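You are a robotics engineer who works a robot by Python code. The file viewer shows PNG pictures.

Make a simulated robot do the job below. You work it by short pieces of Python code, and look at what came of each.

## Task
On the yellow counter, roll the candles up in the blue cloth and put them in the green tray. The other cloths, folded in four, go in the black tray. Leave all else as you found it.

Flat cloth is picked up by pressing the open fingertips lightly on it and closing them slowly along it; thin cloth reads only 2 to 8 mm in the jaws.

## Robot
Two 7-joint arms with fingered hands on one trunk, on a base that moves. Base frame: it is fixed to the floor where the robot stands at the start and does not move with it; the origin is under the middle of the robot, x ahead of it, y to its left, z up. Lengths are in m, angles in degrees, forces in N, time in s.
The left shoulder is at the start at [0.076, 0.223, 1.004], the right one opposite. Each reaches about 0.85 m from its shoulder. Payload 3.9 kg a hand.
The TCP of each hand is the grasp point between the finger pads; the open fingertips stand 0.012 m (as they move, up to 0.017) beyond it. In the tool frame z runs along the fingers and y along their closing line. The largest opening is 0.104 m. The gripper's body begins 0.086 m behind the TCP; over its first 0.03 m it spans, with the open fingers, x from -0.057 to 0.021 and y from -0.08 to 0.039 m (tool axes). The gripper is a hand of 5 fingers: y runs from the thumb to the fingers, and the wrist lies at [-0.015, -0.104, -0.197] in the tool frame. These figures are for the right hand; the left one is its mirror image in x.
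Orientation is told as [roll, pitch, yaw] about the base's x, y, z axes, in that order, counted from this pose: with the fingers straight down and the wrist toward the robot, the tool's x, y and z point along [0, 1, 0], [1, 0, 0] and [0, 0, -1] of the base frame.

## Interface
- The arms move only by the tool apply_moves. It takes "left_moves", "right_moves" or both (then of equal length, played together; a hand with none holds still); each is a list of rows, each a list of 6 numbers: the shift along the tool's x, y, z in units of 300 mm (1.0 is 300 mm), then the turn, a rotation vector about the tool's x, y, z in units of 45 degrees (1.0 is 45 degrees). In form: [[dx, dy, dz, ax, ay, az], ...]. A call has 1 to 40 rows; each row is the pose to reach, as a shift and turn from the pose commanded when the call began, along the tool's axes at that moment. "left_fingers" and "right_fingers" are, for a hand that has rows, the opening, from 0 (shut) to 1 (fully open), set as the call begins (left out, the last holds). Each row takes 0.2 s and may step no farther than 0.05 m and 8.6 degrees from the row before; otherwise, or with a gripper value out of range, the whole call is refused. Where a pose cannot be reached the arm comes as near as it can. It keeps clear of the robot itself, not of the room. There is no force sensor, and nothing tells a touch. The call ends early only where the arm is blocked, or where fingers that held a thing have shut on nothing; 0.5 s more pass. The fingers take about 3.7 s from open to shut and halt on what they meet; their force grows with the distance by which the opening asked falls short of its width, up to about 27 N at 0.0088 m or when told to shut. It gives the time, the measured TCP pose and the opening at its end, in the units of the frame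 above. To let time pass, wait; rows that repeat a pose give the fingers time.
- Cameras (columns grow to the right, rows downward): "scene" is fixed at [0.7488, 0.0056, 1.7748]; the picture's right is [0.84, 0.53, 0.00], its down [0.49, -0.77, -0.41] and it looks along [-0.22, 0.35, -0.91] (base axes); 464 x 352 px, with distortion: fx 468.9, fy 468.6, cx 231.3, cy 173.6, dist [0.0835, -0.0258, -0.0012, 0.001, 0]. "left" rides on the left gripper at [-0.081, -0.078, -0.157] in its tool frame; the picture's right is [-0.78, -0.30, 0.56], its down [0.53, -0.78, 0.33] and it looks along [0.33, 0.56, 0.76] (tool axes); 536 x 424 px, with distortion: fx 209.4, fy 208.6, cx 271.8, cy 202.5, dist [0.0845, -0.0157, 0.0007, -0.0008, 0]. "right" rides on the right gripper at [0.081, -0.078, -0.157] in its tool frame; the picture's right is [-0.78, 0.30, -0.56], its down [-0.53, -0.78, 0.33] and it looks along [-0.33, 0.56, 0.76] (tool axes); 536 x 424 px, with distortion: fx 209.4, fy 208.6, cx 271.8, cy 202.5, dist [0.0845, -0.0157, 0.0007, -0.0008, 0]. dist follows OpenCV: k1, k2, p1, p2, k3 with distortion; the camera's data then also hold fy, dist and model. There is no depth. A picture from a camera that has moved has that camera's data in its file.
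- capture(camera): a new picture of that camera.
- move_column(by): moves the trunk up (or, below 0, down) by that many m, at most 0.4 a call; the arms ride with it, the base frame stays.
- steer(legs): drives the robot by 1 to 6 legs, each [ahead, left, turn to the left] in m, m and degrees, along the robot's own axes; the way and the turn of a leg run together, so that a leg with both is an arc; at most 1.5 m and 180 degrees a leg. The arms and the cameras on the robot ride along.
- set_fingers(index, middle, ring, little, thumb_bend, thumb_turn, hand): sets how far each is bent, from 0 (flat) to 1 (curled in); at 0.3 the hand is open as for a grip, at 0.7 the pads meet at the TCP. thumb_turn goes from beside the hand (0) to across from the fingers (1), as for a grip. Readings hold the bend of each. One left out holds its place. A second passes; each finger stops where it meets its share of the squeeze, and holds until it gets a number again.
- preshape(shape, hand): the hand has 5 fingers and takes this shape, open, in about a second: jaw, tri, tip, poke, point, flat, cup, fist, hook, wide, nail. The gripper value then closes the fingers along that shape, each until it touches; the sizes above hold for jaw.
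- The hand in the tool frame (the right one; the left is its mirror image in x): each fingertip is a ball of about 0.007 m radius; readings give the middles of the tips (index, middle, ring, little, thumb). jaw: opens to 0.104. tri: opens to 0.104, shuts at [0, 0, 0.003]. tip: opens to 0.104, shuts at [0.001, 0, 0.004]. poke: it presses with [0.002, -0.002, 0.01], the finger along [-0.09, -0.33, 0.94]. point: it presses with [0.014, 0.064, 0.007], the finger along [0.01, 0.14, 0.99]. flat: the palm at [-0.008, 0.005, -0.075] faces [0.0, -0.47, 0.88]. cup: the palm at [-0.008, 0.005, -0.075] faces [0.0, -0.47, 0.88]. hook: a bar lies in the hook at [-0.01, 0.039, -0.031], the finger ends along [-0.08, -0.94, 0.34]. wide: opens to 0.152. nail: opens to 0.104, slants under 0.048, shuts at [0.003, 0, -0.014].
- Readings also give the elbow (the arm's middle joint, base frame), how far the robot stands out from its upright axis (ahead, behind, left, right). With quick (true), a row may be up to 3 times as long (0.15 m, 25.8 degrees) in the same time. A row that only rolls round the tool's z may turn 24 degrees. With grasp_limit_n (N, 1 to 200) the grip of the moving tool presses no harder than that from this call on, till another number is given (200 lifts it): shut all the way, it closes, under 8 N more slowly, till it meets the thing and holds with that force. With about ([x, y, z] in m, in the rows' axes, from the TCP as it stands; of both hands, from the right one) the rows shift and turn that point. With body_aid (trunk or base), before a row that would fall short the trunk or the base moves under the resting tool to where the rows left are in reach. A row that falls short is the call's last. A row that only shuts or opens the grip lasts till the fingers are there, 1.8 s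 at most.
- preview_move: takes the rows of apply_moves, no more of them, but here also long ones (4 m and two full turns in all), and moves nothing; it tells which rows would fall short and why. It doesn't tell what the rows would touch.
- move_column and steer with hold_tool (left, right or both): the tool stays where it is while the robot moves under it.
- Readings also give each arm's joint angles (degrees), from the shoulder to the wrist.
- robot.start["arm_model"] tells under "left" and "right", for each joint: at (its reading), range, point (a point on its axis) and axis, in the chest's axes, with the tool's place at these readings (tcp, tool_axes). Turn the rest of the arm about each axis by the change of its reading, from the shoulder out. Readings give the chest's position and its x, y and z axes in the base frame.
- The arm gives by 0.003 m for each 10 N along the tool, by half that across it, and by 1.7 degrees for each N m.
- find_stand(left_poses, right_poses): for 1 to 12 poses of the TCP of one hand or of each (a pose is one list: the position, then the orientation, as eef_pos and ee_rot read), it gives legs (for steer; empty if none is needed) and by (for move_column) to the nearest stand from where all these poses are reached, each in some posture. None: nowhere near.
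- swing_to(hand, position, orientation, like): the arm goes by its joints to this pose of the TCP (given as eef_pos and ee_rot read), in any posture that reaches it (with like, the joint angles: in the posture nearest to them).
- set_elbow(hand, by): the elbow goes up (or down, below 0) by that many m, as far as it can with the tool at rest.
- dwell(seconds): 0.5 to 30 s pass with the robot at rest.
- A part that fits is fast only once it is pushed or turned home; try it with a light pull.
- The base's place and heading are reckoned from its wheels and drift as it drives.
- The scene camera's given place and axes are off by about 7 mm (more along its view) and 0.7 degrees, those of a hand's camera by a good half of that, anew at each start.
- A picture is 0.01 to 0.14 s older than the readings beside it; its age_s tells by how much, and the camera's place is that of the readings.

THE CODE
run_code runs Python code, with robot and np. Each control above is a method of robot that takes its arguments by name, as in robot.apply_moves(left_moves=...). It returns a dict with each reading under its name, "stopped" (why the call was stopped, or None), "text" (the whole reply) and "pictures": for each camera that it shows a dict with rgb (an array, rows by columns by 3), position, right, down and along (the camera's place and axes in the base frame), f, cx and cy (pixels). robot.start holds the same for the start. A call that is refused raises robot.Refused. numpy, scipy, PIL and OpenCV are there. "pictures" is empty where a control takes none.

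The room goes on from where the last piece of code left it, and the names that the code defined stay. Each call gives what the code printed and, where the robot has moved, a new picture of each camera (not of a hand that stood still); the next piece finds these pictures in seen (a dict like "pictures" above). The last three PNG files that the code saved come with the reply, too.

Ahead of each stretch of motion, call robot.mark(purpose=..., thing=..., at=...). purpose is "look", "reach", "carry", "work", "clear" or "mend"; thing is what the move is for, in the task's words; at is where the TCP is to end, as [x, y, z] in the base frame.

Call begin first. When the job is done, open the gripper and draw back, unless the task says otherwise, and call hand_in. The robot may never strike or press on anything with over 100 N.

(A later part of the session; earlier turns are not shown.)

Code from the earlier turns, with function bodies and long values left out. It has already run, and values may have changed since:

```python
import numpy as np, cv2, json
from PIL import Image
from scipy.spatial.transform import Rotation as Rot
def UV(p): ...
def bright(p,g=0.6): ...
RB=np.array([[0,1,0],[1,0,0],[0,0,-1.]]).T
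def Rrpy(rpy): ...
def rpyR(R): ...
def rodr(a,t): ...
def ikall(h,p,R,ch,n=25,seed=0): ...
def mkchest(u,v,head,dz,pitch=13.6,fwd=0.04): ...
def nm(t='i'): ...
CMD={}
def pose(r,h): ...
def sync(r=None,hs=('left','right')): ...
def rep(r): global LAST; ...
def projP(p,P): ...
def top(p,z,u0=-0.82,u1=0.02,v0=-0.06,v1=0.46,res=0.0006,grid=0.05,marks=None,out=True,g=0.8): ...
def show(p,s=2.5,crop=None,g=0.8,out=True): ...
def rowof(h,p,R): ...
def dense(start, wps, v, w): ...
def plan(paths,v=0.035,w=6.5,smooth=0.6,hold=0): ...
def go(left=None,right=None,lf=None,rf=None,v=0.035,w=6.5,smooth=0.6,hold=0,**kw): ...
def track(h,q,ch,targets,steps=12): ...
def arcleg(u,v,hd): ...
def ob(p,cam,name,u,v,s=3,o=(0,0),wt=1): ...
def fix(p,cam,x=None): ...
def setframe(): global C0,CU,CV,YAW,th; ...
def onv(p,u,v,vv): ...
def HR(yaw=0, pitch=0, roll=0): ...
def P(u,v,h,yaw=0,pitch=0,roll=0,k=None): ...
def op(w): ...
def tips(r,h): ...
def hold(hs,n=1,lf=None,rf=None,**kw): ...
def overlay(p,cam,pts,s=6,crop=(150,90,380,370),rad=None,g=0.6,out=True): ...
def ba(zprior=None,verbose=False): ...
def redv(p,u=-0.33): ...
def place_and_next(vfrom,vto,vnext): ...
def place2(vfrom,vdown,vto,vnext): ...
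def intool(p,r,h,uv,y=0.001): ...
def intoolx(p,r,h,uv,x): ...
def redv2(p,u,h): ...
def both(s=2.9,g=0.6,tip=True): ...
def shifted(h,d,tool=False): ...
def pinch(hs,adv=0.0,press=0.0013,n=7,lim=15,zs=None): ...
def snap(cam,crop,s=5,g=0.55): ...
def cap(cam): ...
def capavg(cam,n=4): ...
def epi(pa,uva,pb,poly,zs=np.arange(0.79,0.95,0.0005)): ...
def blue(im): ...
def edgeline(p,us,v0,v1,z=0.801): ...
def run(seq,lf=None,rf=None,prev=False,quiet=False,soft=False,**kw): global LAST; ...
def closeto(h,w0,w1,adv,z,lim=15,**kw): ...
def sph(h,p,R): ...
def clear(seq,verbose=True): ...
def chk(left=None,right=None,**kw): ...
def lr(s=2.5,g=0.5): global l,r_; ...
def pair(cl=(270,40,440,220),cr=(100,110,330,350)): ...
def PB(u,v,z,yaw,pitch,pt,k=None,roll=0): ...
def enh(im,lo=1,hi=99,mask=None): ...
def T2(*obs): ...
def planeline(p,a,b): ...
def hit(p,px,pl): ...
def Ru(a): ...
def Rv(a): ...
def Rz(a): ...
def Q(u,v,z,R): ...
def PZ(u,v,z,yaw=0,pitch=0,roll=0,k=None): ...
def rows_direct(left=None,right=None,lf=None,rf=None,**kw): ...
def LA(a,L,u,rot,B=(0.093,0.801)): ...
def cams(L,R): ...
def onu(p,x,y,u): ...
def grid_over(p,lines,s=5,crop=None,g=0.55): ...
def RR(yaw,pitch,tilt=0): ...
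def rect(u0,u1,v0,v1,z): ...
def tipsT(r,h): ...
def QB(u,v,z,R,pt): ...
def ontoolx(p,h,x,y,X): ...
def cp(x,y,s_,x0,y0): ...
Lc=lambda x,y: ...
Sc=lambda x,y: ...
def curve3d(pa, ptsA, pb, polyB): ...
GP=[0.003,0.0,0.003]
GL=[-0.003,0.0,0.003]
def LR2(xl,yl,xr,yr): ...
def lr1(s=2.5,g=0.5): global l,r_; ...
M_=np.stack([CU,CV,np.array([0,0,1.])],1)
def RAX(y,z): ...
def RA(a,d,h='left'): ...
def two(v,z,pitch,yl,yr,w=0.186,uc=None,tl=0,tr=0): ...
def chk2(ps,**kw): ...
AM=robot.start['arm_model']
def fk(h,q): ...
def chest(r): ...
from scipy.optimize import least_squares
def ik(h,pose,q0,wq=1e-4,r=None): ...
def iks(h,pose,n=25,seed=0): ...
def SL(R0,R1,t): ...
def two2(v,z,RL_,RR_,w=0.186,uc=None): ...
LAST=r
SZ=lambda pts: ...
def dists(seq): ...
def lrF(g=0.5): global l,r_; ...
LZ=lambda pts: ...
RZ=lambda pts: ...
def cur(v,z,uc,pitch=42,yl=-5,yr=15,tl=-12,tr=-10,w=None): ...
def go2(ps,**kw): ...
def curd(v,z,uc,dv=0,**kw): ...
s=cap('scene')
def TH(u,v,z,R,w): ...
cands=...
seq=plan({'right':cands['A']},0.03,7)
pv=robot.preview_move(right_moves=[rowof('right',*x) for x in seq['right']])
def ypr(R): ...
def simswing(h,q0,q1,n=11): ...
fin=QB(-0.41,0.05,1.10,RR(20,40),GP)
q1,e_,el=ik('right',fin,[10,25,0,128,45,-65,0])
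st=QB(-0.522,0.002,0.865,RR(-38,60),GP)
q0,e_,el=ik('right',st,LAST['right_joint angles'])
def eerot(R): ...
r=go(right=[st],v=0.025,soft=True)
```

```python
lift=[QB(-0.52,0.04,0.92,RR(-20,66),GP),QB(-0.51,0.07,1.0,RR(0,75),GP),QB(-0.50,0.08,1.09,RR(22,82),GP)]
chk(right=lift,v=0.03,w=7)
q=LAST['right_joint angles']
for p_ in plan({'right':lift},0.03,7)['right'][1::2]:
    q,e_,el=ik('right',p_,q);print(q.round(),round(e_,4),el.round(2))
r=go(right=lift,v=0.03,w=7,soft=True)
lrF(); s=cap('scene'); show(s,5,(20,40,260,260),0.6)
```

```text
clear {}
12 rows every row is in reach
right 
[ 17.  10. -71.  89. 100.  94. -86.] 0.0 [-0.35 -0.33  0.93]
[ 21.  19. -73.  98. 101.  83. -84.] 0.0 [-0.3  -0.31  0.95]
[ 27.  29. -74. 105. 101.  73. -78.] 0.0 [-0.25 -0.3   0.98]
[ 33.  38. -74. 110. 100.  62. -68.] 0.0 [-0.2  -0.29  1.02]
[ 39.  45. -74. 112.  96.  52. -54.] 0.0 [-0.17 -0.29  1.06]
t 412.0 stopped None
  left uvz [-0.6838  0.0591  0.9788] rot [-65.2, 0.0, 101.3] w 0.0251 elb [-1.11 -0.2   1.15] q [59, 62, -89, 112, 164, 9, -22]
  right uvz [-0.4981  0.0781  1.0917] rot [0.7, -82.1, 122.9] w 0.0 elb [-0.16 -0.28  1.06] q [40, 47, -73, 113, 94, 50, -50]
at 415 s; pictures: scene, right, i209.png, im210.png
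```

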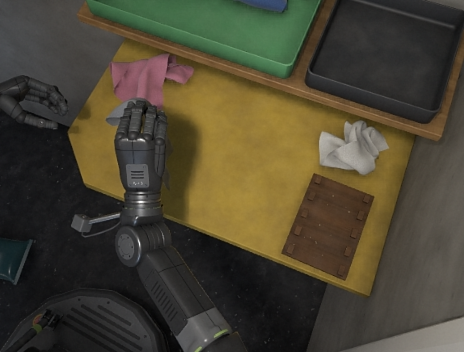

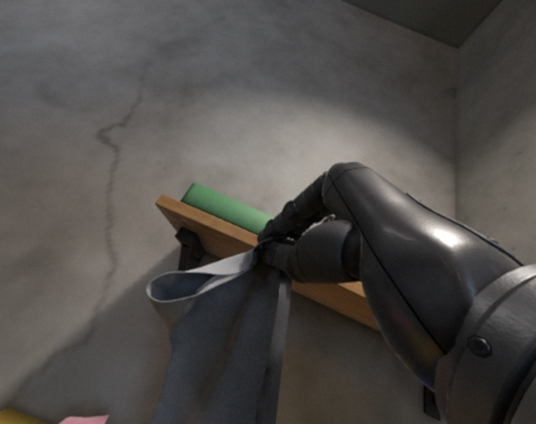

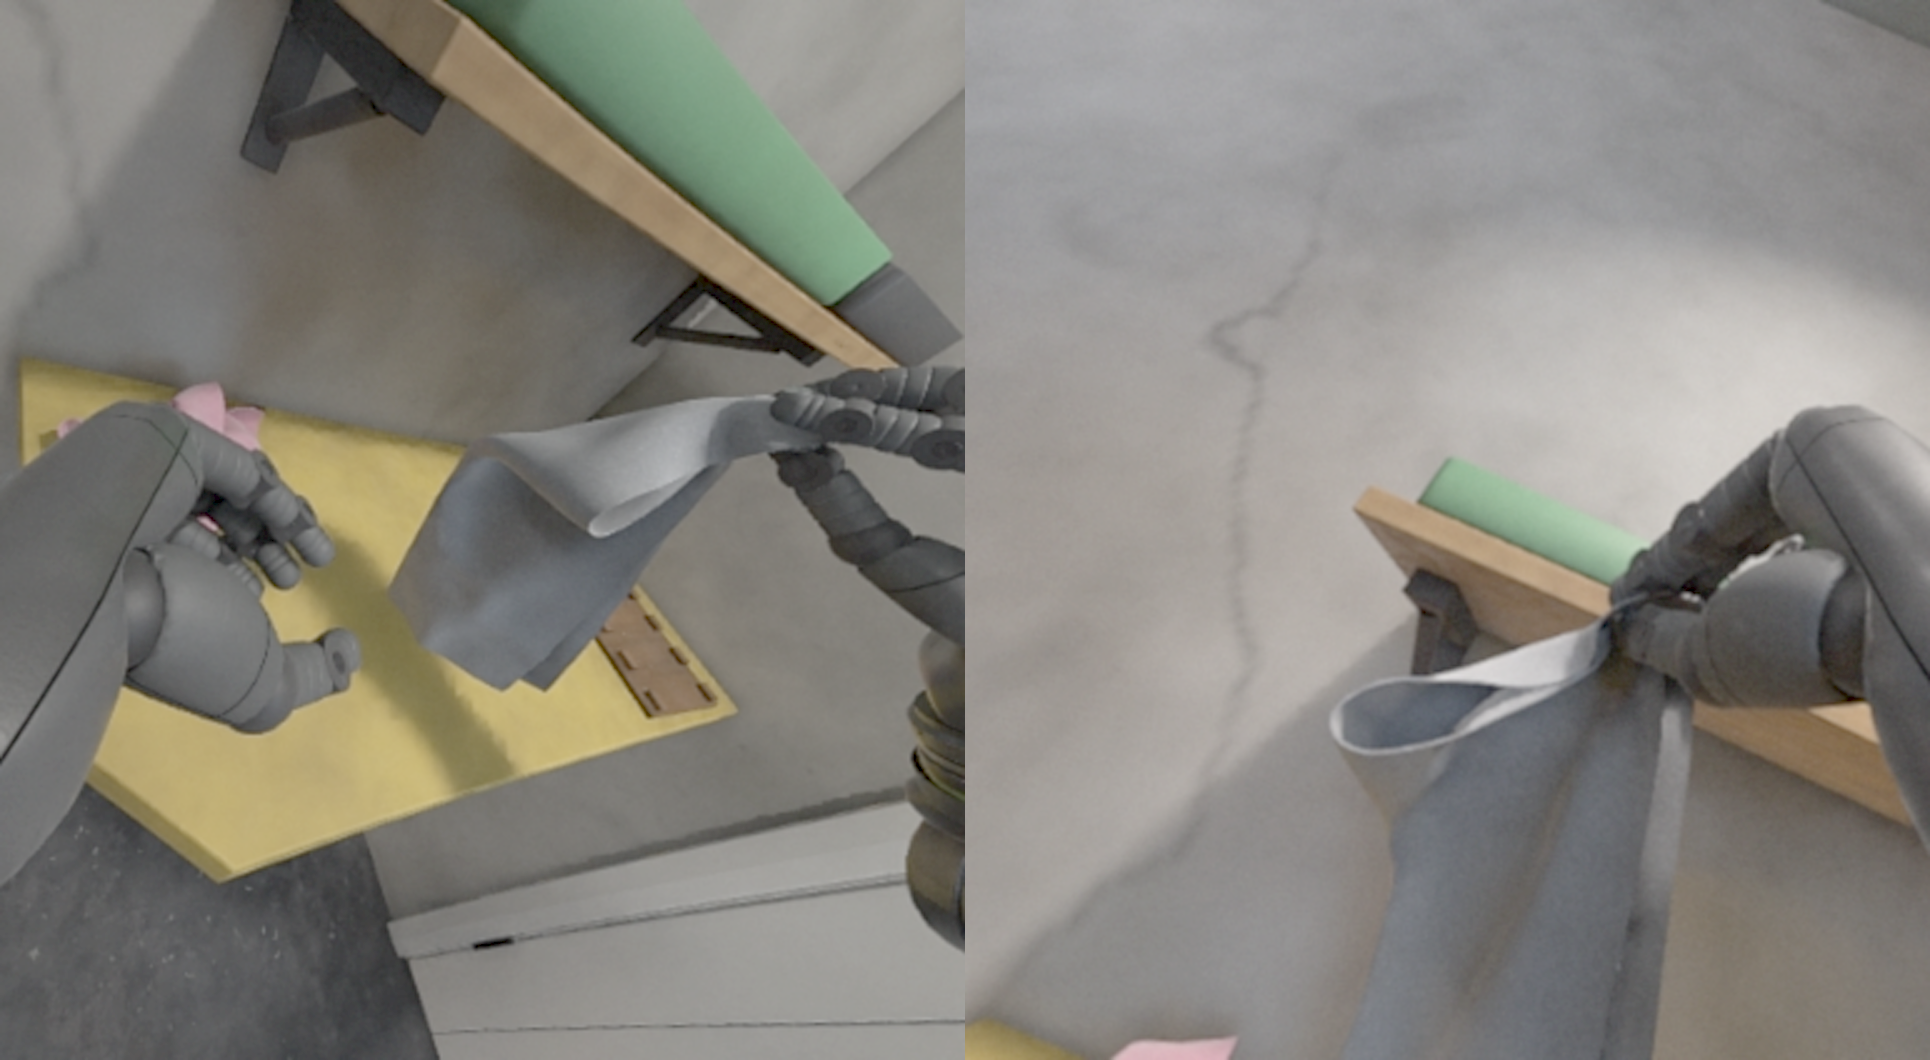

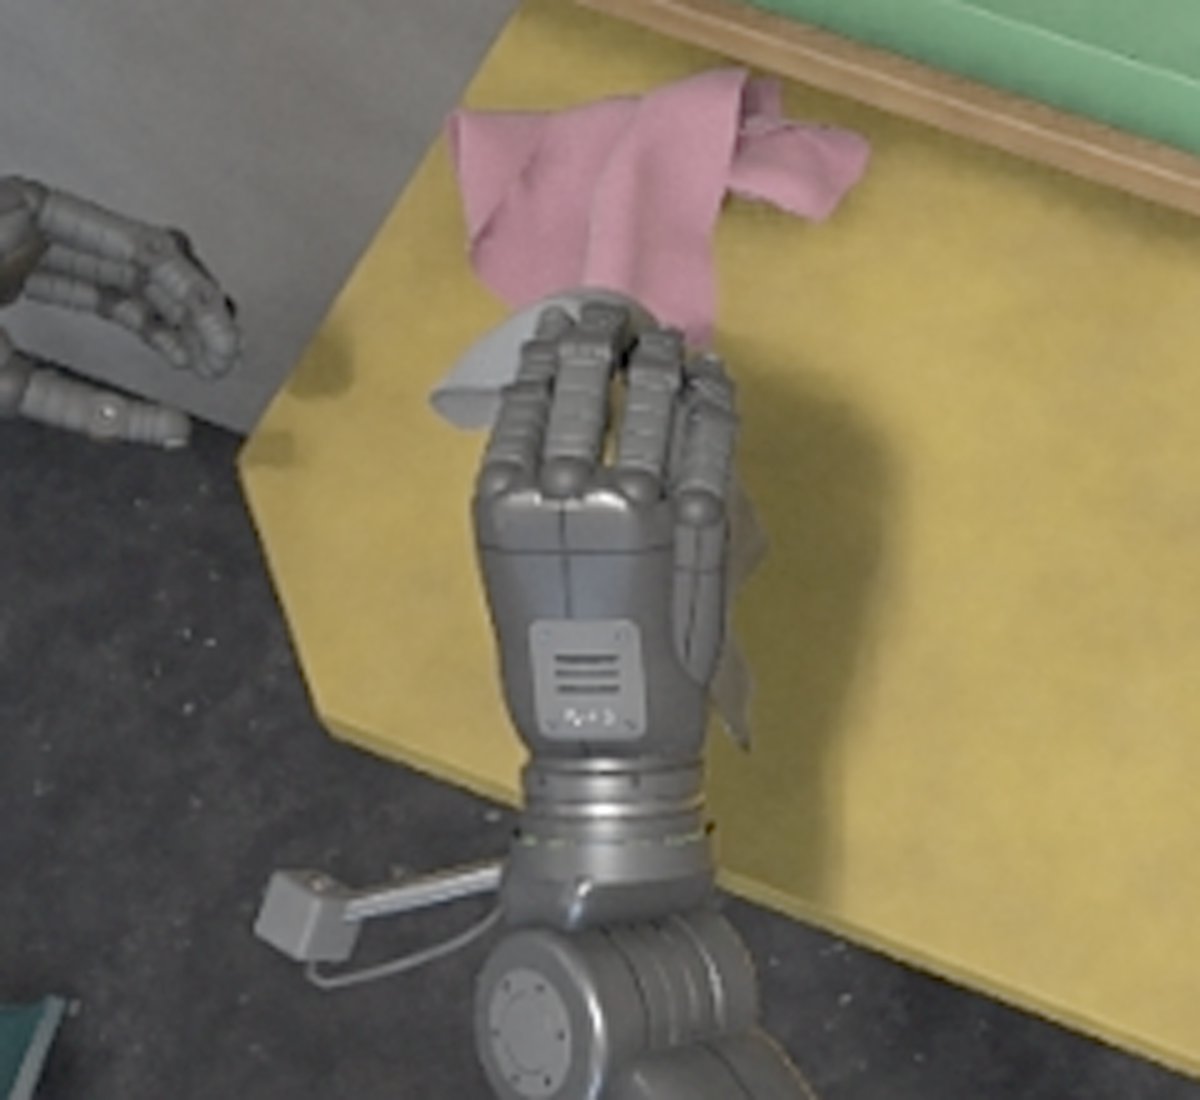

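```python
l=cap('left');r_=cap('right');s=cap('scene')
Image.fromarray(np.hstack([show(l,6,(300,140,480,290),.5,False),show(r_,6,(135,220,285,370),.5,False)])).save(nm())
print(T2((l,*cp(596,533,2.5,150,0)),(r_,*cp(1333-965,718,2.5,0,0))),T2((l,*cp(596,533,2.5,150,0)),(r_,*cp(1333-965,718,2.5,0,0)),(s,*cp(430,402,5,20,40))))
LZ=lambda pts:[cp(x,y,2.5,150,0) for x,y in pts]
RZ=lambda pts:[cp(x-965,y,2.5,0,0) for x,y in pts]
print('fold line');curve3d(r_,RZ([(1335,745),(1365,790),(1390,830),(1390,870)]),l,LZ([(590,528),(540,485),(495,452),(470,455),(430,520),(390,592)]))
print('top hem');curve3d(r_,RZ([(1360,690),(1420,678),(1520,688),(1590,672)]),l,LZ([(590,525),(620,505),(690,472),(730,455),(780,445)]));
```

```text
(array([-0.5668,  0.0604,  1.0261]), [0.002, 0.002]) (array([-0.5687,  0.0621,  1.0271]), [0.0026, 0.0032, 0.0032])
fold line
[147.5 297.5] (array([-0.5806,  0.1198,  1.0128]), 0.0001)
[159.5 315.5] (array([-0.566 ,  0.1318,  1.0027]), 0.0001)
[169.5 331.5] (array([-0.5525,  0.1423,  0.9933]), 0.0002)
[169.5 347.5] (array([-0.5459,  0.1446,  0.9823]), 0.0)
top hem
[157.5 275.5] (array([-0.5668,  0.0645,  1.0322]), 0.0)
[181.5 270.7] (array([-0.5549,  0.0681,  1.0409]), 0.0)
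[221.5 274.7] (array([-0.5274,  0.0747,  1.0493]), 0.0001)
[249.5 268.3] (array([-0.5089,  0.0773,  1.0627]), 0.0)
at 415 s; pictures: i211.png
```

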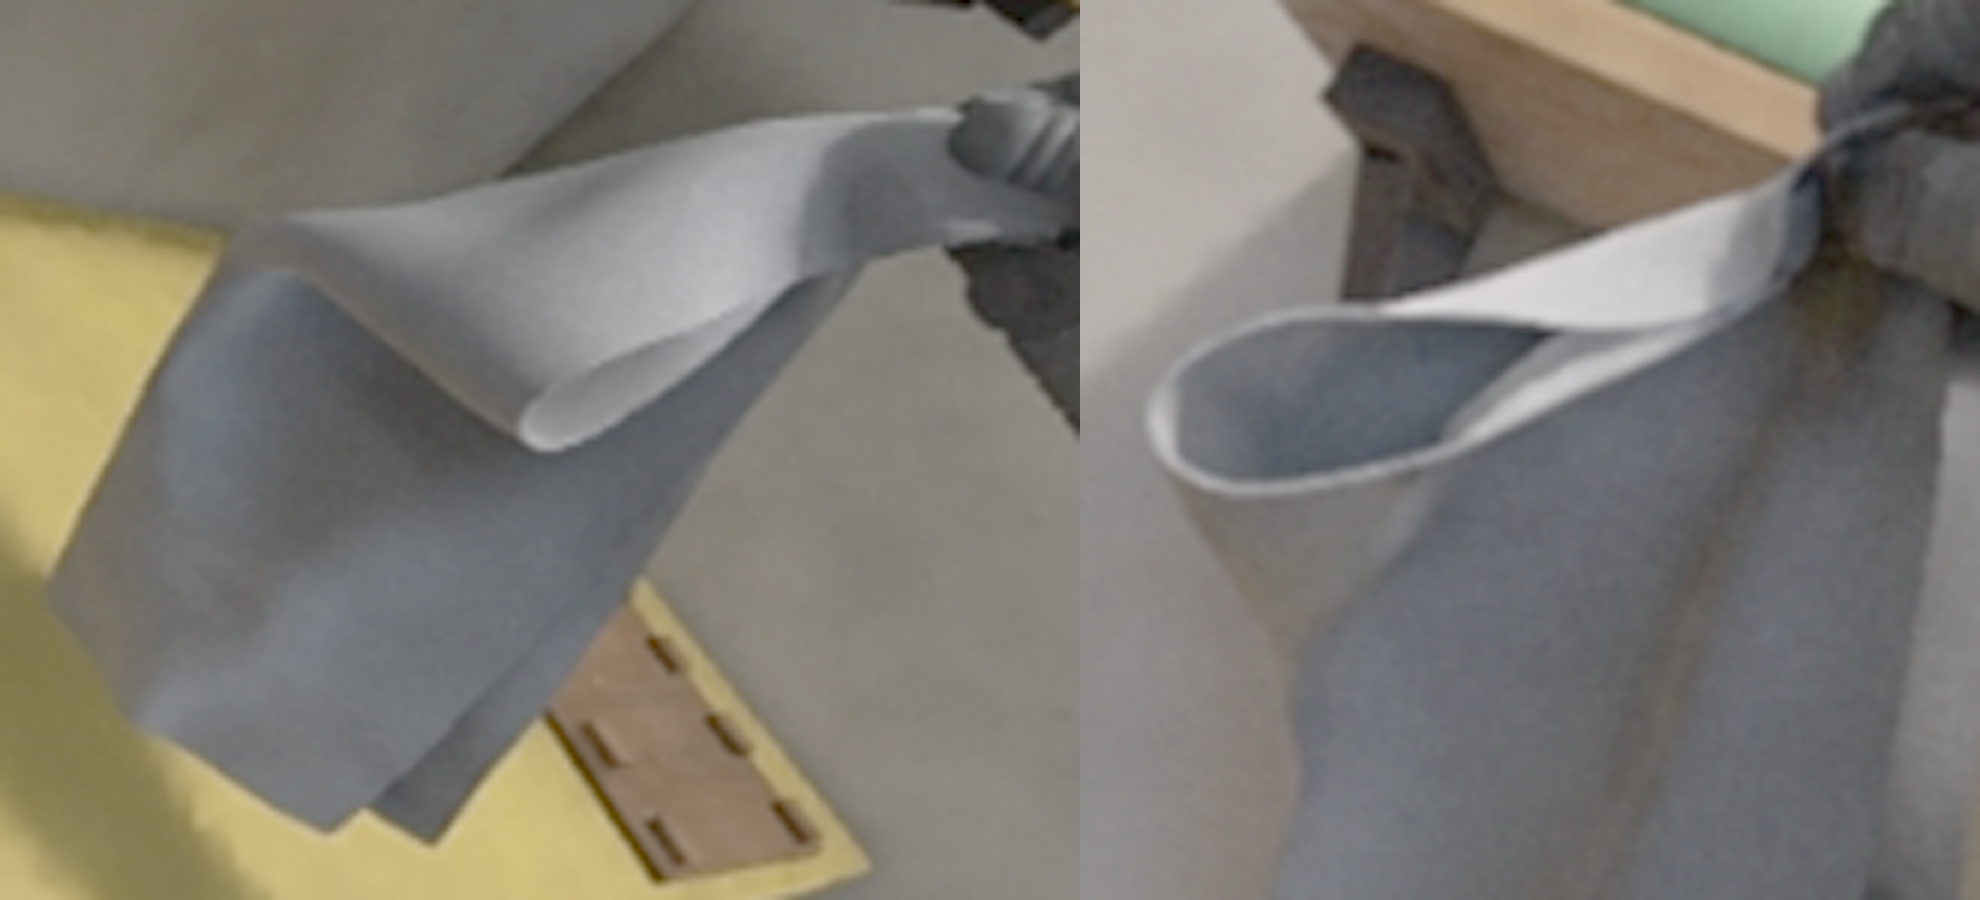

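```python
yv=np.array([-0.50,0.22,0.84]);Rl=RAX(yv,(0.66,0.74,0.1))
GB=np.array([-0.556,0.076,1.030])
zt=M_.T@Rl[:,2]
pre=QB(*(GB-0.045*zt),Rl,GL);gl=QB(*GB,Rl,GL)
print(ypr(Rl),UV(pre[0]))
chk(left=[pre,gl],w=7)
def sim(h,ps,q=None,step=2,**kw):
    q=LAST[h+'_joint angles'] if q is None else q
    for i,p_ in enumerate(ps):
        q,e_,el=ik(h,p_,q)
        if i%step==step-1 or i==len(ps)-1: print(h[0],UV(p_[0]).round(3),q.round().astype(int),round(e_,4),el.round(2))
    return q
W2=0.089
def cur2(v,z,uc,pitch,yl=-30,yr=25,tl=0,tr=0): return two2(v,z,RR(yl,pitch,tl),RR(yr,pitch,tr),w=W2,uc=uc)
ps=[(gl,CMD['right']),cur2(0.03,1.075,-0.50,68),cur2(-0.03,1.06,-0.48,62),cur2(-0.036,0.96,-0.47,56),cur2(0.0,0.912,-0.47,50),cur2(0.09,0.868,-0.47,44),cur2(0.195,0.845,-0.47,42),cur2(0.09,0.89,-0.47,48),cur2(-0.01,0.822,-0.47,56)]
seq=plan({'left':[p[0] for p in ps],'right':[p[1] for p in ps]},0.03,7);clear(seq)
sim('left',seq['left'],step=3);sim('right',seq['right'],step=3);chk2(ps,v=0.03,w=7)
```

```text
(array([-0.6 ,  0.61, -0.52]), array([-0.5 ,  0.22,  0.84]), array([0.62, 0.76, 0.17])) [-0.5877  0.0412  1.0202]
clear {'hands': (0.029, 13, (5, 5))}
15 rows every row is in reach
left 
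clear {('left', 'counter'): (0.031, 38, 9), ('right', 'counter'): (0.032, 38, 9), 'hands': (0.031, 11, (5, 5))}
l [-0.656  0.063  0.989] [ 42  55 -75 116 141  26 -18] 0.0 [-1.09 -0.22  1.09]
l [-0.623  0.068  1.003] [ 33  43 -72 112 116  44 -17] 0.0 [-1.04 -0.22  1.03]
l [-0.59   0.072  1.016] [ 31  30 -74 101  94  59 -17] 0.0 [-0.98 -0.21  0.99]
l [-0.56   0.072  1.031] [ 33  20 -76  88  80  70 -20] 0.0 [-0.92 -0.2   0.98]
l [-0.554  0.051  1.053] [ 33  27 -75 107  94  58 -51] 0.0 [-0.96 -0.2   0.99]
l [-0.547  0.025  1.073] [ 39  30 -78 122 122  58 -89] 0.0 [-0.97 -0.18  1.02]
l [-0.526 -0.031  1.039] [  35   25  -83  126  126   66 -100] 0.0 [-0.95 -0.19  0.99]
l [-0.519 -0.028  0.953] [ 31  24 -85 116 123  63 -93] 0.0 [-0.95 -0.21  0.98]
l [-0.518  0.037  0.896] [ 36  23 -83 102 132  54 -88] 0.0 [-0.94 -0.19  0.99]
l [-0.518  0.12   0.864] [ 42  19 -81  85 137  41 -84] 0.0 [-0.91 -0.16  1.01]
l [-0.518  0.179  0.854] [ 45  15 -79  71 134  32 -78] 0.0 [-0.89 -0.14  1.02]
l [-0.518  0.101  0.885] [ 40  21 -80  91 132  45 -83] 0.0 [-0.92 -0.17  1.  ]
l [-0.518  0.025  0.848] [ 30  21 -85  92 112  53 -73] 0.0 [-0.93 -0.21  0.97]
l [-0.518 -0.011  0.824] [ 26  20 -88  88 102  58 -66] 0.0 [-0.92 -0.23  0.96]
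r [-0.496  0.078  1.09 ] [ 41  47 -73 112  93  49 -49] 0.0 [-0.16 -0.29  1.06]
r [-0.496  0.078  1.09 ] [ 41  47 -73 112  93  49 -49] 0.0 [-0.16 -0.29  1.06]
r [-0.496  0.078  1.09 ] [ 41  47 -73 112  93  49 -49] 0.0 [-0.16 -0.29  1.06]
r [-0.493  0.075  1.089] [ 40  48 -73 113  94  49 -49] 0.0 [-0.16 -0.29  1.07]
r [-0.473  0.052  1.083] [ 40  55 -73 120 101  45 -52] 0.0 [-0.13 -0.31  1.09]
r [-0.452  0.025  1.075] [ 40  64 -74 126 107  41 -53] 0.0 [-0.11 -0.34  1.12]
r [-0.43  -0.032  1.039] [ 35  73 -78 133 105  43 -52] 0.0 [-0.09 -0.39  1.15]
r [-0.422 -0.028  0.953] [ 31  69 -81 123  98  42 -47] 0.0 [-0.1  -0.38  1.12]
r [-0.422  0.036  0.896] [ 37  59 -81 108 105  32 -48] 0.0 [-0.12 -0.34  1.09]
r [-0.422  0.12   0.864] [ 43  48 -80  89 104  21 -42] 0.0 [-0.16 -0.28  1.07]
r [-0.422  0.178  0.854] [ 49  40 -83  74  91  18 -24] 0.0 [-0.19 -0.24  1.07]
r [-0.422  0.101  0.885] [ 43  51 -82  95 102  27 -40] 0.0 [-0.14 -0.29  1.08]
r [-0.422  0.025  0.848] [ 33  54 -86  97  86  43 -32] 0.0 [-0.14 -0.33  1.07]
r [-0.422 -0.011  0.824] [ 29  53 -89  94  80  51 -29] 0.0 [-0.14 -0.34  1.05]
clear {('left', 'counter'): (0.031, 38, 9), ('right', 'counter'): (0.032, 38, 9), 'hands': (0.031, 11, (5, 5))}
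22 rows every row is in reach
left
at 415 s; pictures: scene
```

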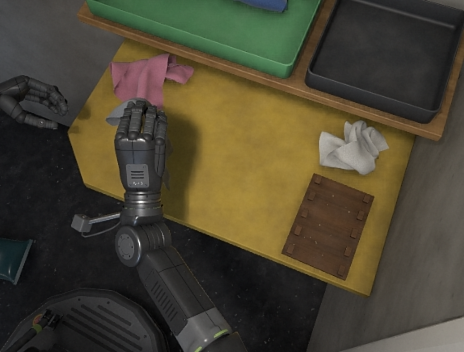

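```python
def ik_elb(h,pose,q0,ze):
    cpos,cR=chest(LAST);p=cR.T@(pose[0]-cpos);R=cR.T@pose[1];rg=np.array(AM[h]['range']);q=np.clip(np.array(q0,float),rg[:,0]+.01,rg[:,1]-.01)
    z0=(cpos+cR@fk(h,q)[2][3])[2]
    for zz in np.linspace(z0,ze,8)[1:]:
        qp=q.copy()
        def f(q):
            a,B,pts=fk(h,q);return np.r_[a-p,0.2*Rot.from_matrix(B.T@R).as_rotvec(),0.3*((cpos+cR@pts[3])[2]-zz),2e-3*np.radians(q-qp)]
        q=least_squares(f,q,bounds=(rg[:,0],rg[:,1]),x_scale=50).x
    return q
for ze in (0.98,0.94):
    q=ik_elb('right',CMD['right'],LAST['right_joint angles'],ze);print(ze,q.round())
    sim('right',seq['right'][12:],q=q,step=3)
```

```text
0.98 [ 17.  35. -41. 112.  77.  26. -46.]
r [-0.473  0.052  1.083] [ 11  41 -35 120  93  20 -57] 0.0 [-0.19 -0.38  1.  ]
r [-0.452  0.025  1.075] [  9  52 -36 126 109  21 -65] 0.0 [-0.15 -0.4   1.04]
r [-0.43  -0.032  1.039] [ -3  64 -33 133 106  25 -60] 0.0 [-0.11 -0.44  1.09]
r [-0.422 -0.028  0.953] [ -4  59 -38 123  92  22 -51] 0.0 [-0.13 -0.45  1.06]
r [-0.422  0.036  0.896] [ 10  51 -44 108 105  13 -61] 0.0 [-0.15 -0.4   1.03]
r [-0.422  0.12   0.864] [ 23  41 -49  89 110   5 -64] 0.0 [-0.19 -0.33  1.01]
r [-0.422  0.178  0.854] [ 26  28 -37  74 109  -8 -73] 0.0 [-0.24 -0.29  0.98]
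r [-0.422  0.101  0.885] [ 13  38 -35  95 109   0 -71] 0.0 [-0.2  -0.37  0.99]
r [-0.422  0.025  0.848] [ -10   17   -6   97  118  -24 -103] 0.0 [-0.31 -0.47  0.93]
r [-0.422 -0.011  0.824] [ -16   10    1   94  123  -34 -115] 0.0 [-0.35 -0.5   0.93]
0.94 [  8.  23. -26. 112.  46.  12. -24.]
r [-0.473  0.052  1.083] [  2  26 -18 120  49   1 -23] 0.0 [-0.26 -0.41  0.94]
r [-0.452  0.025  1.075] [ -4  29 -11 127  50  -8 -20] 0.0 [-0.25 -0.44  0.95]
r [-0.43  -0.032  1.039] [-18  35  -5 133  52  -8 -19] 0.0 [-0.22 -0.51  0.98]
r [-0.422 -0.028  0.953] [-18  41 -15 123  51   2 -19] 0.0 [-0.19 -0.5   1.  ]
r [-0.422  0.036  0.896] [ -2  38 -23 108  52  -4 -19] 0.0 [-0.21 -0.43  0.98]
r [-0.422  0.12   0.864] [ 18  36 -38  89  57  -3 -18] 0.0 [-0.21 -0.34  0.99]
r [-0.422  0.178  0.854] [ 36  36 -58  74  60   6  -9] 0.0 [-0.21 -0.27  1.02]
r [-0.422  0.101  0.885] [ 13  38 -35  95  55   0 -17] 0.0 [-0.2  -0.37  0.99]
r [-0.422  0.025  0.848] [  2  43 -40  97  51  19 -15] 0.0 [-0.18 -0.42  0.99]
r [-0.422 -0.011  0.824] [ -1  44 -44  94  47  30 -13] 0.0 [-0.18 -0.43  1.  ]
at 415 s; pictures: none, as the robot has not moved
```

```python
robot.mark(purpose='work',thing='grey cloth',at=list(map(float,CMD['right'][0])))
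r=robot.set_elbow(hand='right',by=-0.125);rep(r);LAST=r
robot.mark(purpose='reach',thing='grey cloth',at=list(map(float,gl[0])))
pre=QB(*(GB-0.04*zt),Rl,GL)
r=go(left=[pre],w=7.5,lf=op(0.034),soft=True)
l=cap('left');r_=cap('right')
Image.fromarray(np.hstack([show(l,6,(230,140,390,300),.5,False),show(r_,6,(80,220,240,380),.5,False)])).save(nm())
```

```text
t 416.4 stopped None
  left uvz [-0.6844  0.0587  0.9787] rot [-65.2, 0.0, 101.3] w 0.0251 elb [-1.11 -0.2   1.15] q [59, 62, -89, 112, 164, 9, -22]
  right uvz [-0.4986  0.0772  1.0914] rot [1.4, -81.9, 122.1] w 0.0 elb [-0.27 -0.37  0.94] q [8, 24, -27, 113, 54, 14, -30]
t 419.6 stopped None
  left uvz [-0.5835  0.0445  1.0211] rot [-108.4, -57.0, 167.9] w 0.0338 elb [-0.94 -0.22  0.97] q [27, 23, -74, 91, 74, 73, -16]
  right uvz [-0.4977  0.0768  1.0916] rot [1.8, -82.0, 121.8] w 0.0 elb [-0.27 -0.37  0.94] q [8, 24, -27, 113, 54, 14, -30]
at 420 s; pictures: scene, left, i212.png
```

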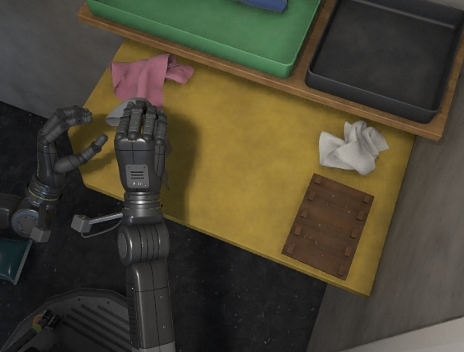

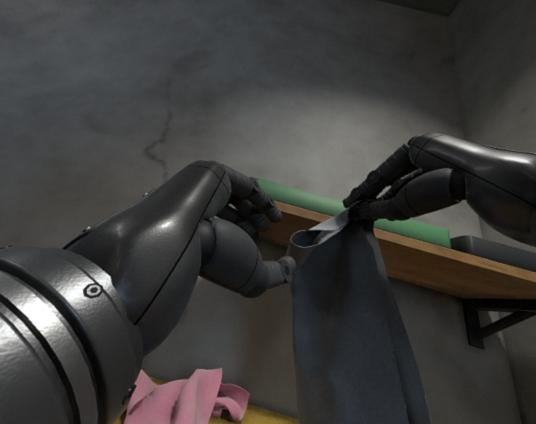

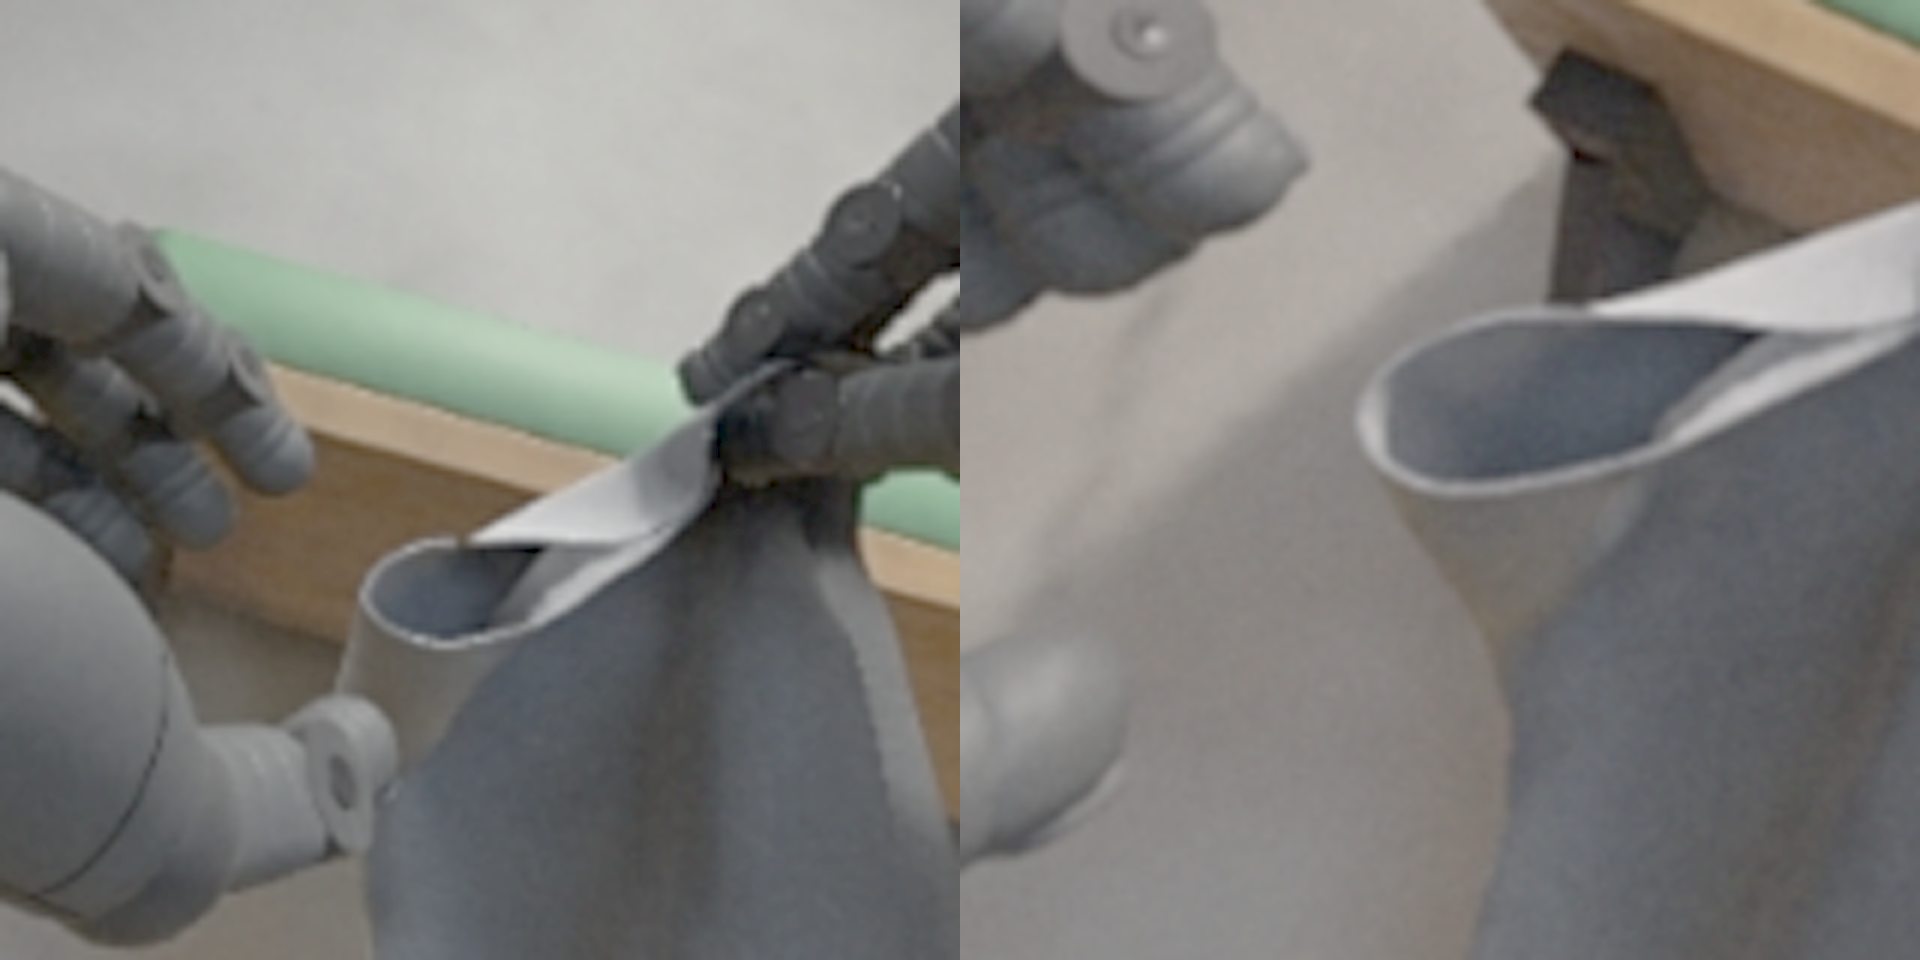

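```python
print(T2((l,*cp(365,605,6,230,140)),(r_,*cp(1362-960,420,6,80,220))),T2((l,*cp(425,545,6,230,140)),(r_,*cp(1510-960,315,6,80,220))),T2((l,*cp(445,643,6,230,140)),(r_,*cp(1490-960,490,6,80,220))))
GB=np.array([-0.5545,0.076,1.0295]);gl=QB(*GB,Rl,GL)
r=go(left=[gl],v=0.02,soft=True)
l=cap('left');r_=cap('right')
Image.fromarray(np.hstack([show(l,6,(210,160,370,320),.5,False),show(r_,6,(80,220,240,380),.5,False)])).save(nm())
```

```text
(array([-0.5668,  0.0538,  1.0257]), [0.0031, 0.0031]) (array([-0.5593,  0.056 ,  1.0396]), [0.0025, 0.0025]) (array([-0.5521,  0.0573,  1.0241]), [0.0034, 0.0034])
t 421.5 stopped None
  left uvz [-0.5583  0.0747  1.0273] rot [-108.3, -57.0, 167.8] w 0.0338 elb [-0.91 -0.21  0.97] q [30, 18, -73, 85, 75, 71, -15]
  right uvz [-0.4973  0.077   1.0916] rot [1.9, -82.0, 121.7] w 0.0 elb [-0.27 -0.37  0.94] q [8, 24, -27, 113, 54, 14, -30]
at 421 s; pictures: scene, left, i213.png
```

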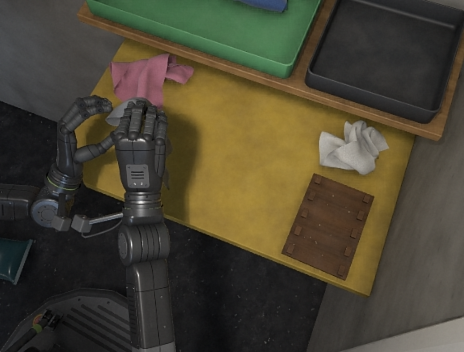

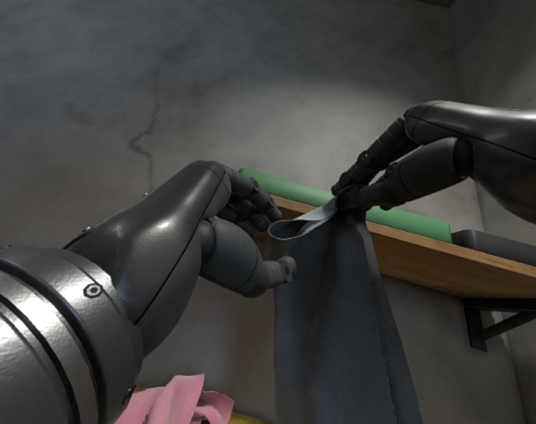

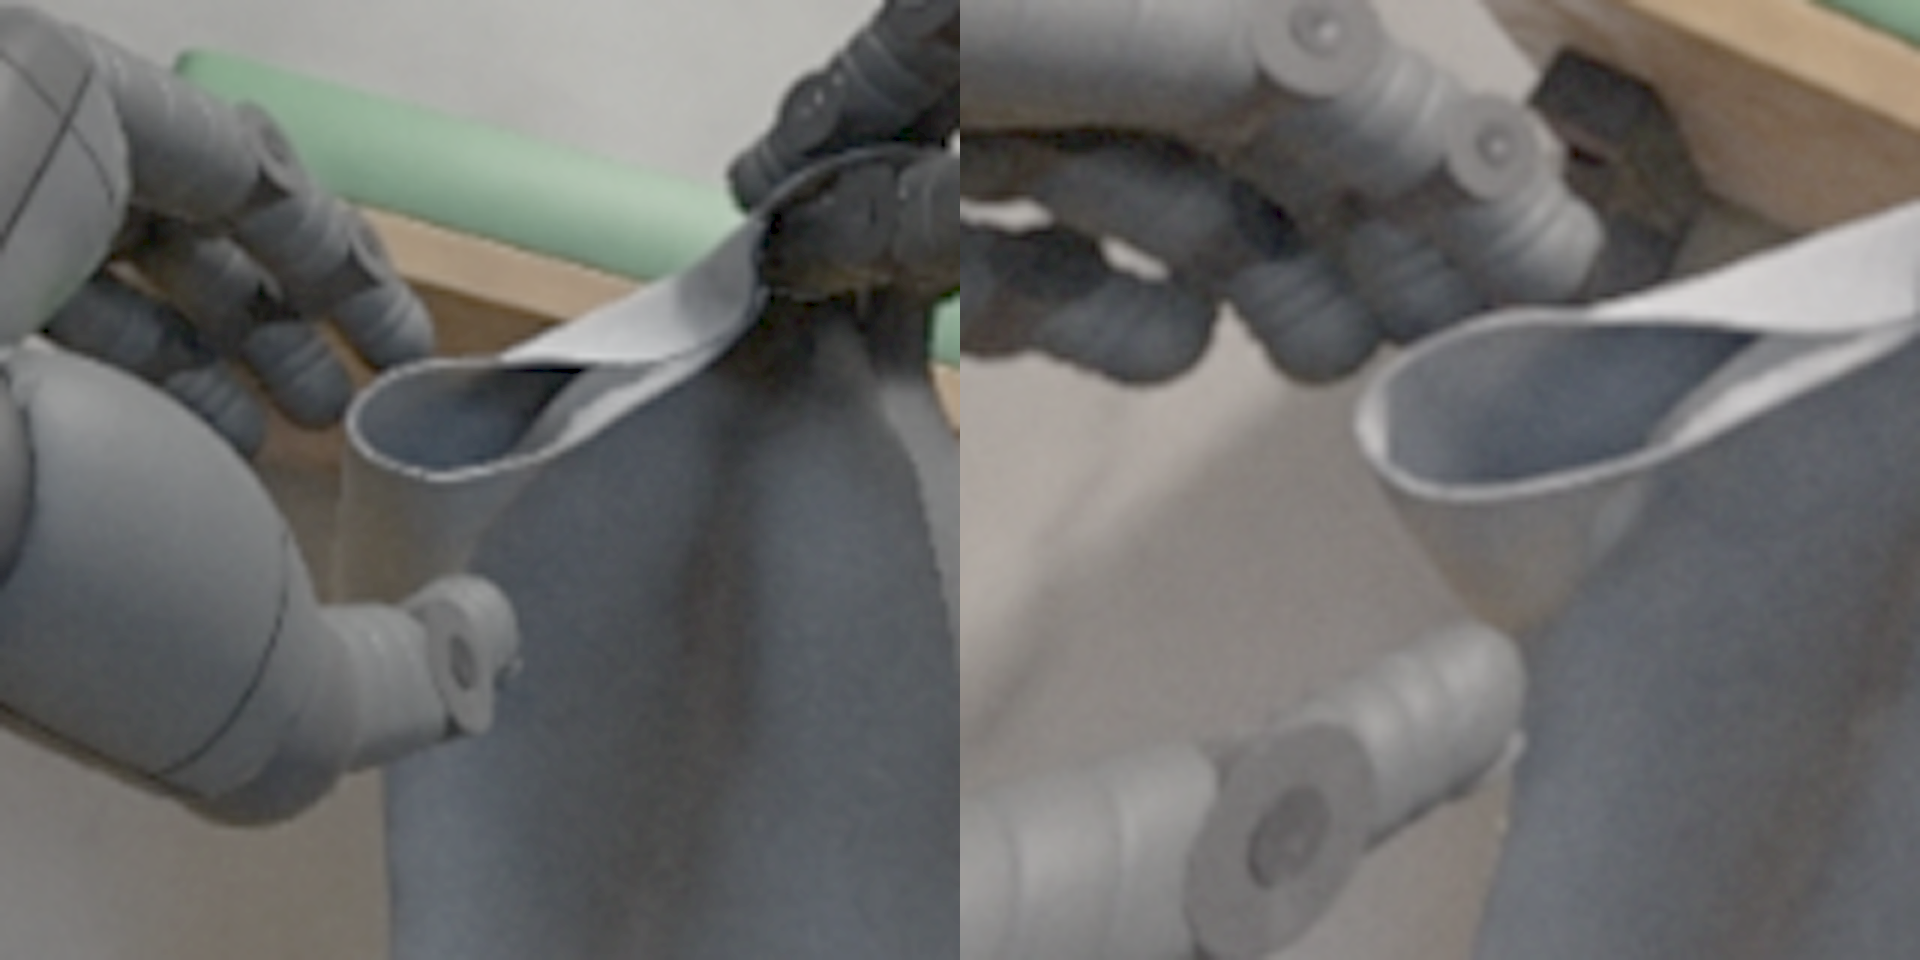

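```python
GB=np.array([-0.553,0.074,1.033]);gl=QB(*GB,Rl,GL)
r=run({'left':[gl]*7},lf=0.0,soft=True,grasp_limit_n=22)
W2=0.087
a=cur2(0.0,1.075,-0.485,64)
seq=plan({'left':[a[0]],'right':[a[1]]},0.025,6);print(dists(seq));clear(seq)
sim('left',seq['left'],step=5);sim('right',seq['right'],step=5)
robot.mark(purpose='work',thing='grey cloth',at=list(map(float,a[1][0])))
r=go2([a],v=0.025,w=6,hold=1)
lrF()
```

```text
t 423.3 stopped None
  left uvz [-0.5568  0.0724  1.0313] rot [-108.3, -57.0, 167.8] w 0.0 elb [-0.91 -0.21  0.97] q [30, 18, -72, 86, 75, 70, -16]
  right uvz [-0.4973  0.077   1.0916] rot [1.9, -82.0, 121.7] w 0.0 elb [-0.27 -0.37  0.94] q [8, 24, -27, 113, 54, 14, -30]
[0.077, 0.075, 0.075, 0.075, 0.076, 0.078, 0.081, 0.085, 0.087]
clear {'hands': (0.027, 0, (5, 5))}
l [-0.543  0.032  1.056] [ 28  26 -71 112  98  53 -61] 0.0 [-0.95 -0.22  0.98]
l [-0.532 -0.001  1.076] [  35   26  -75  127  129   60 -103] 0.0 [-0.95 -0.19  1.  ]
r [-0.463  0.034  1.082] [ -3  25 -13 125  56  -5 -30] 0.0 [-0.27 -0.43  0.94]
r [-0.438 -0.001  1.076] [ -9  26  -4 132  56 -17 -25] 0.0 [-0.26 -0.47  0.95]
t 426.2 stopped None
  left uvz [-0.5314 -0.0037  1.0767] rot [-0.2, -63.8, 71.5] w 0.0 elb [-0.95 -0.2   0.99] q [32, 25, -72, 127, 129, 58, -106]
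  right uvz [-0.44   -0.0029  1.0774] rot [0.5, -64.1, 126.0] w 0.0 elb [-0.26 -0.47  0.95] q [-10, 25, -3, 133, 56, -18, -26]
at 427 s; pictures: scene, right, left, i214.png
```

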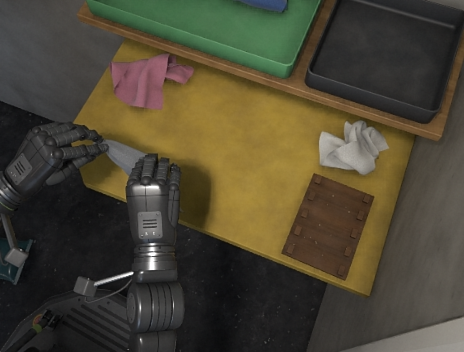

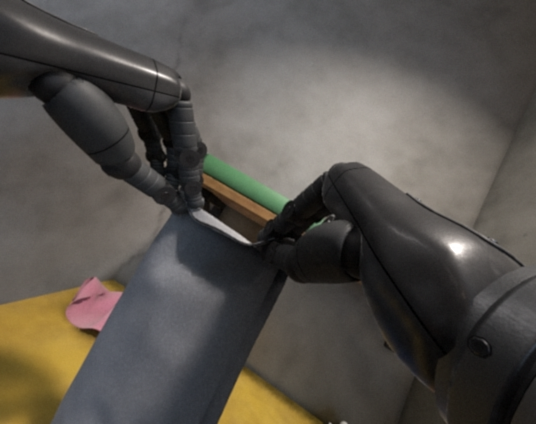

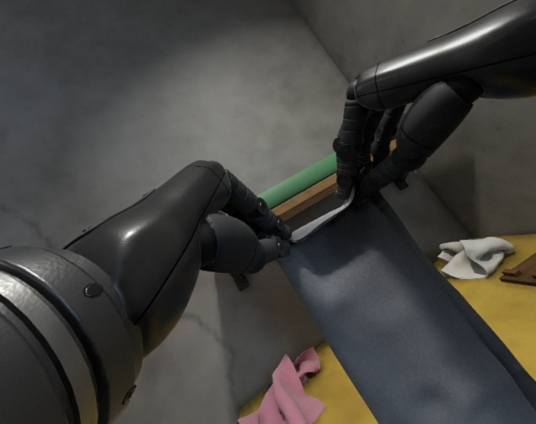

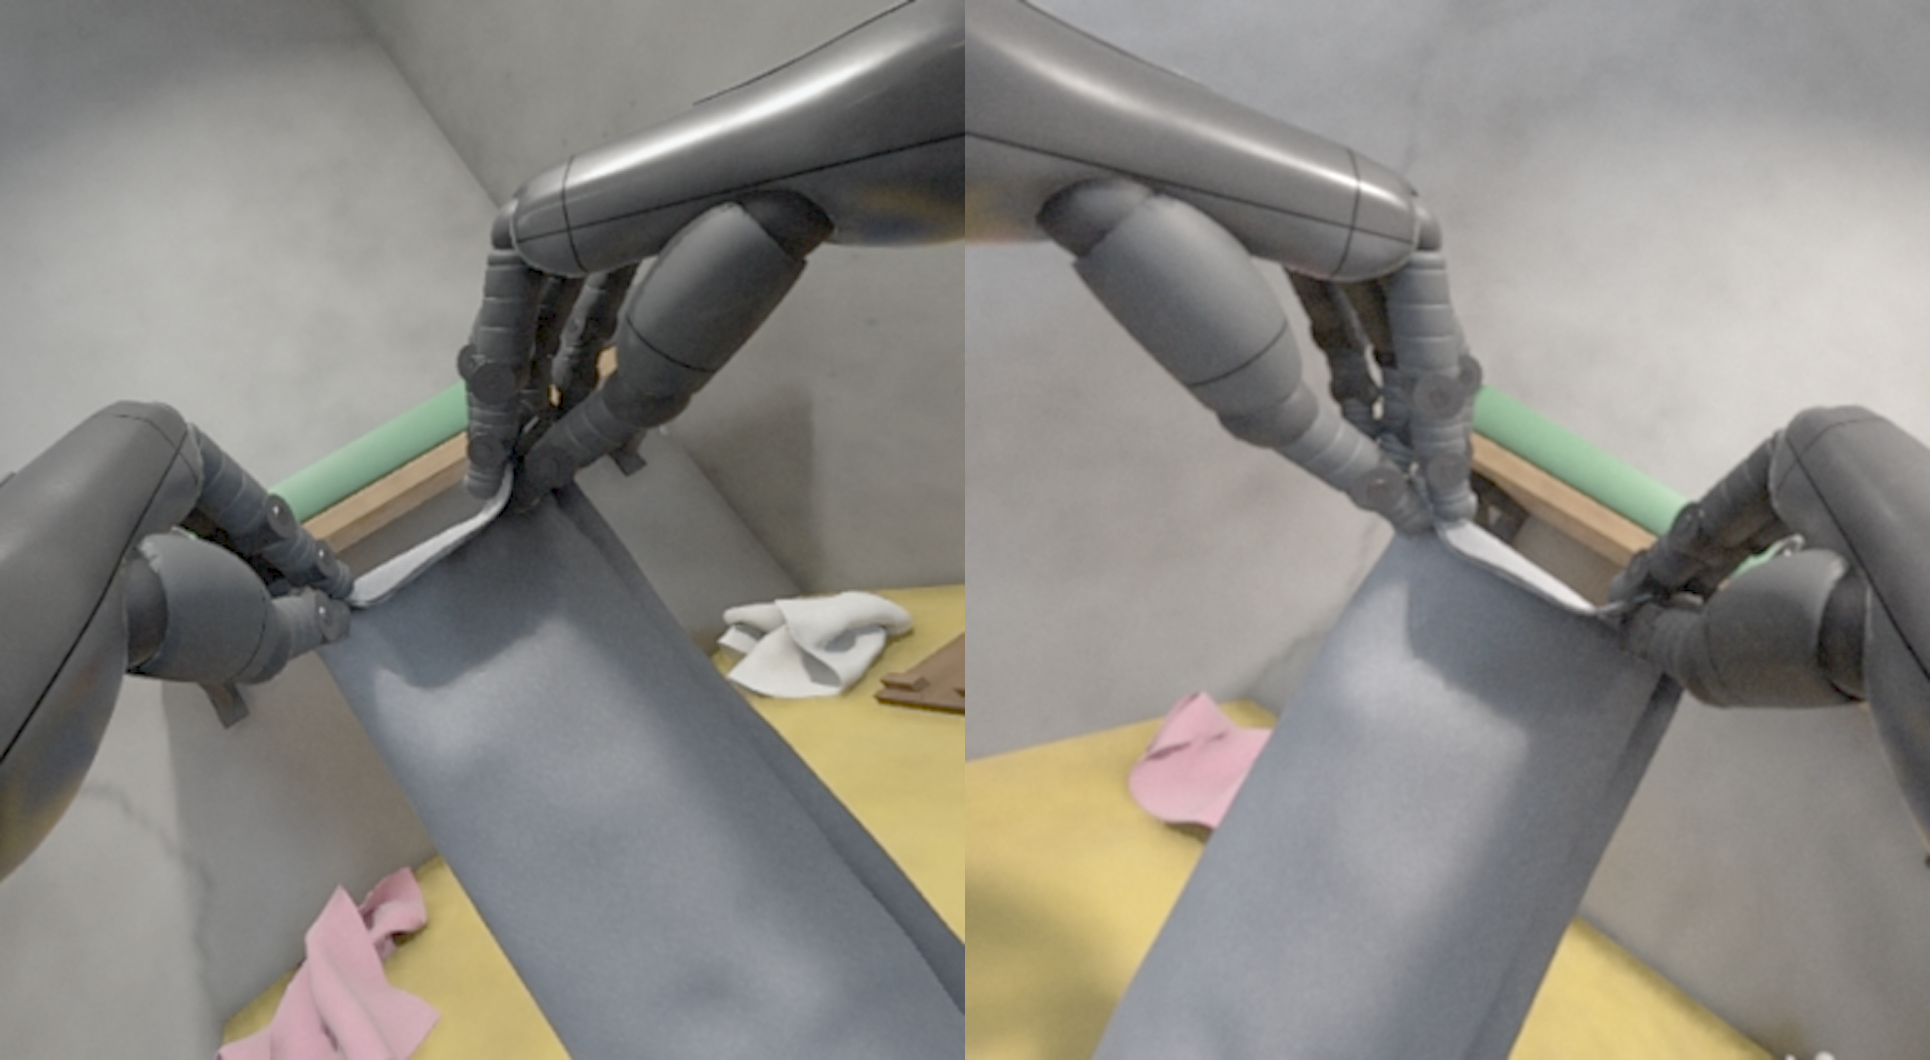

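```python
W2=0.088
ps=[cur2(-0.038,1.066,-0.475,62),cur2(-0.04,0.96,-0.455,56),cur2(0.0,0.912,-0.45,50),cur2(0.09,0.868,-0.45,44),cur2(0.193,0.845,-0.45,42)]
ps[0]=tuple(x+(0.5,) for x in ps[0])
seq=plan({'left':[p[0] for p in ps],'right':[p[1] for p in ps]},0.025,6.5)
sim('left',seq['left'],step=5);sim('right',seq['right'],step=5);chk2(ps,v=0.025)
robot.mark(purpose='work',thing='grey cloth',at=list(map(float,ps[-1][1][0])))
r=go2(ps,v=0.025)
s=capavg('scene',2); top(s,0.803,-0.62,-0.28,-0.08,0.26,res=0.0004)
```

```text
l [-0.518 -0.039  1.041] [  27   22  -76  126  125   61 -107] 0.0 [-0.94 -0.23  0.97]
l [-0.5   -0.015  0.931] [ 25  20 -77 110 124  55 -97] 0.0 [-0.92 -0.23  0.96]
l [-0.498  0.088  0.872] [ 34  16 -74  89 135  42 -92] 0.0 [-0.9  -0.19  0.98]
l [-0.498  0.193  0.847] [ 43   8 -70  63 132  26 -83] 0.0 [-0.85 -0.15  1.01]
r [-0.422 -0.039  1.041] [-20  35  -3 134  62  -9 -28] 0.0 [-0.22 -0.52  0.98]
r [-0.404 -0.015  0.931] [-13  46 -19 117  61   5 -25] 0.0 [-0.17 -0.48  1.01]
r [-0.402  0.088  0.872] [ 12  41 -36  95  64  -1 -23] 0.0 [-0.19 -0.37  1.  ]
r [-0.402  0.192  0.847] [ 44  37 -71  68  61  12  -1] 0.0 [-0.2  -0.25  1.05]
clear {}
21 rows every row is in reach
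left 
t 431.6 stopped None
  left uvz [-0.4946  0.1911  0.8486] rot [-0.3, -42.3, 71.6] w 0.0 elb [-0.85 -0.15  1.  ] q [42, 9, -70, 65, 132, 27, -84]
  right uvz [-0.4048  0.1923  0.8489] rot [0.5, -42.2, 126.3] w 0.0 elb [-0.2  -0.25  1.05] q [43, 38, -70, 70, 63, 11, -3]
at 432 s; pictures: scene, right, left, top215.png
```

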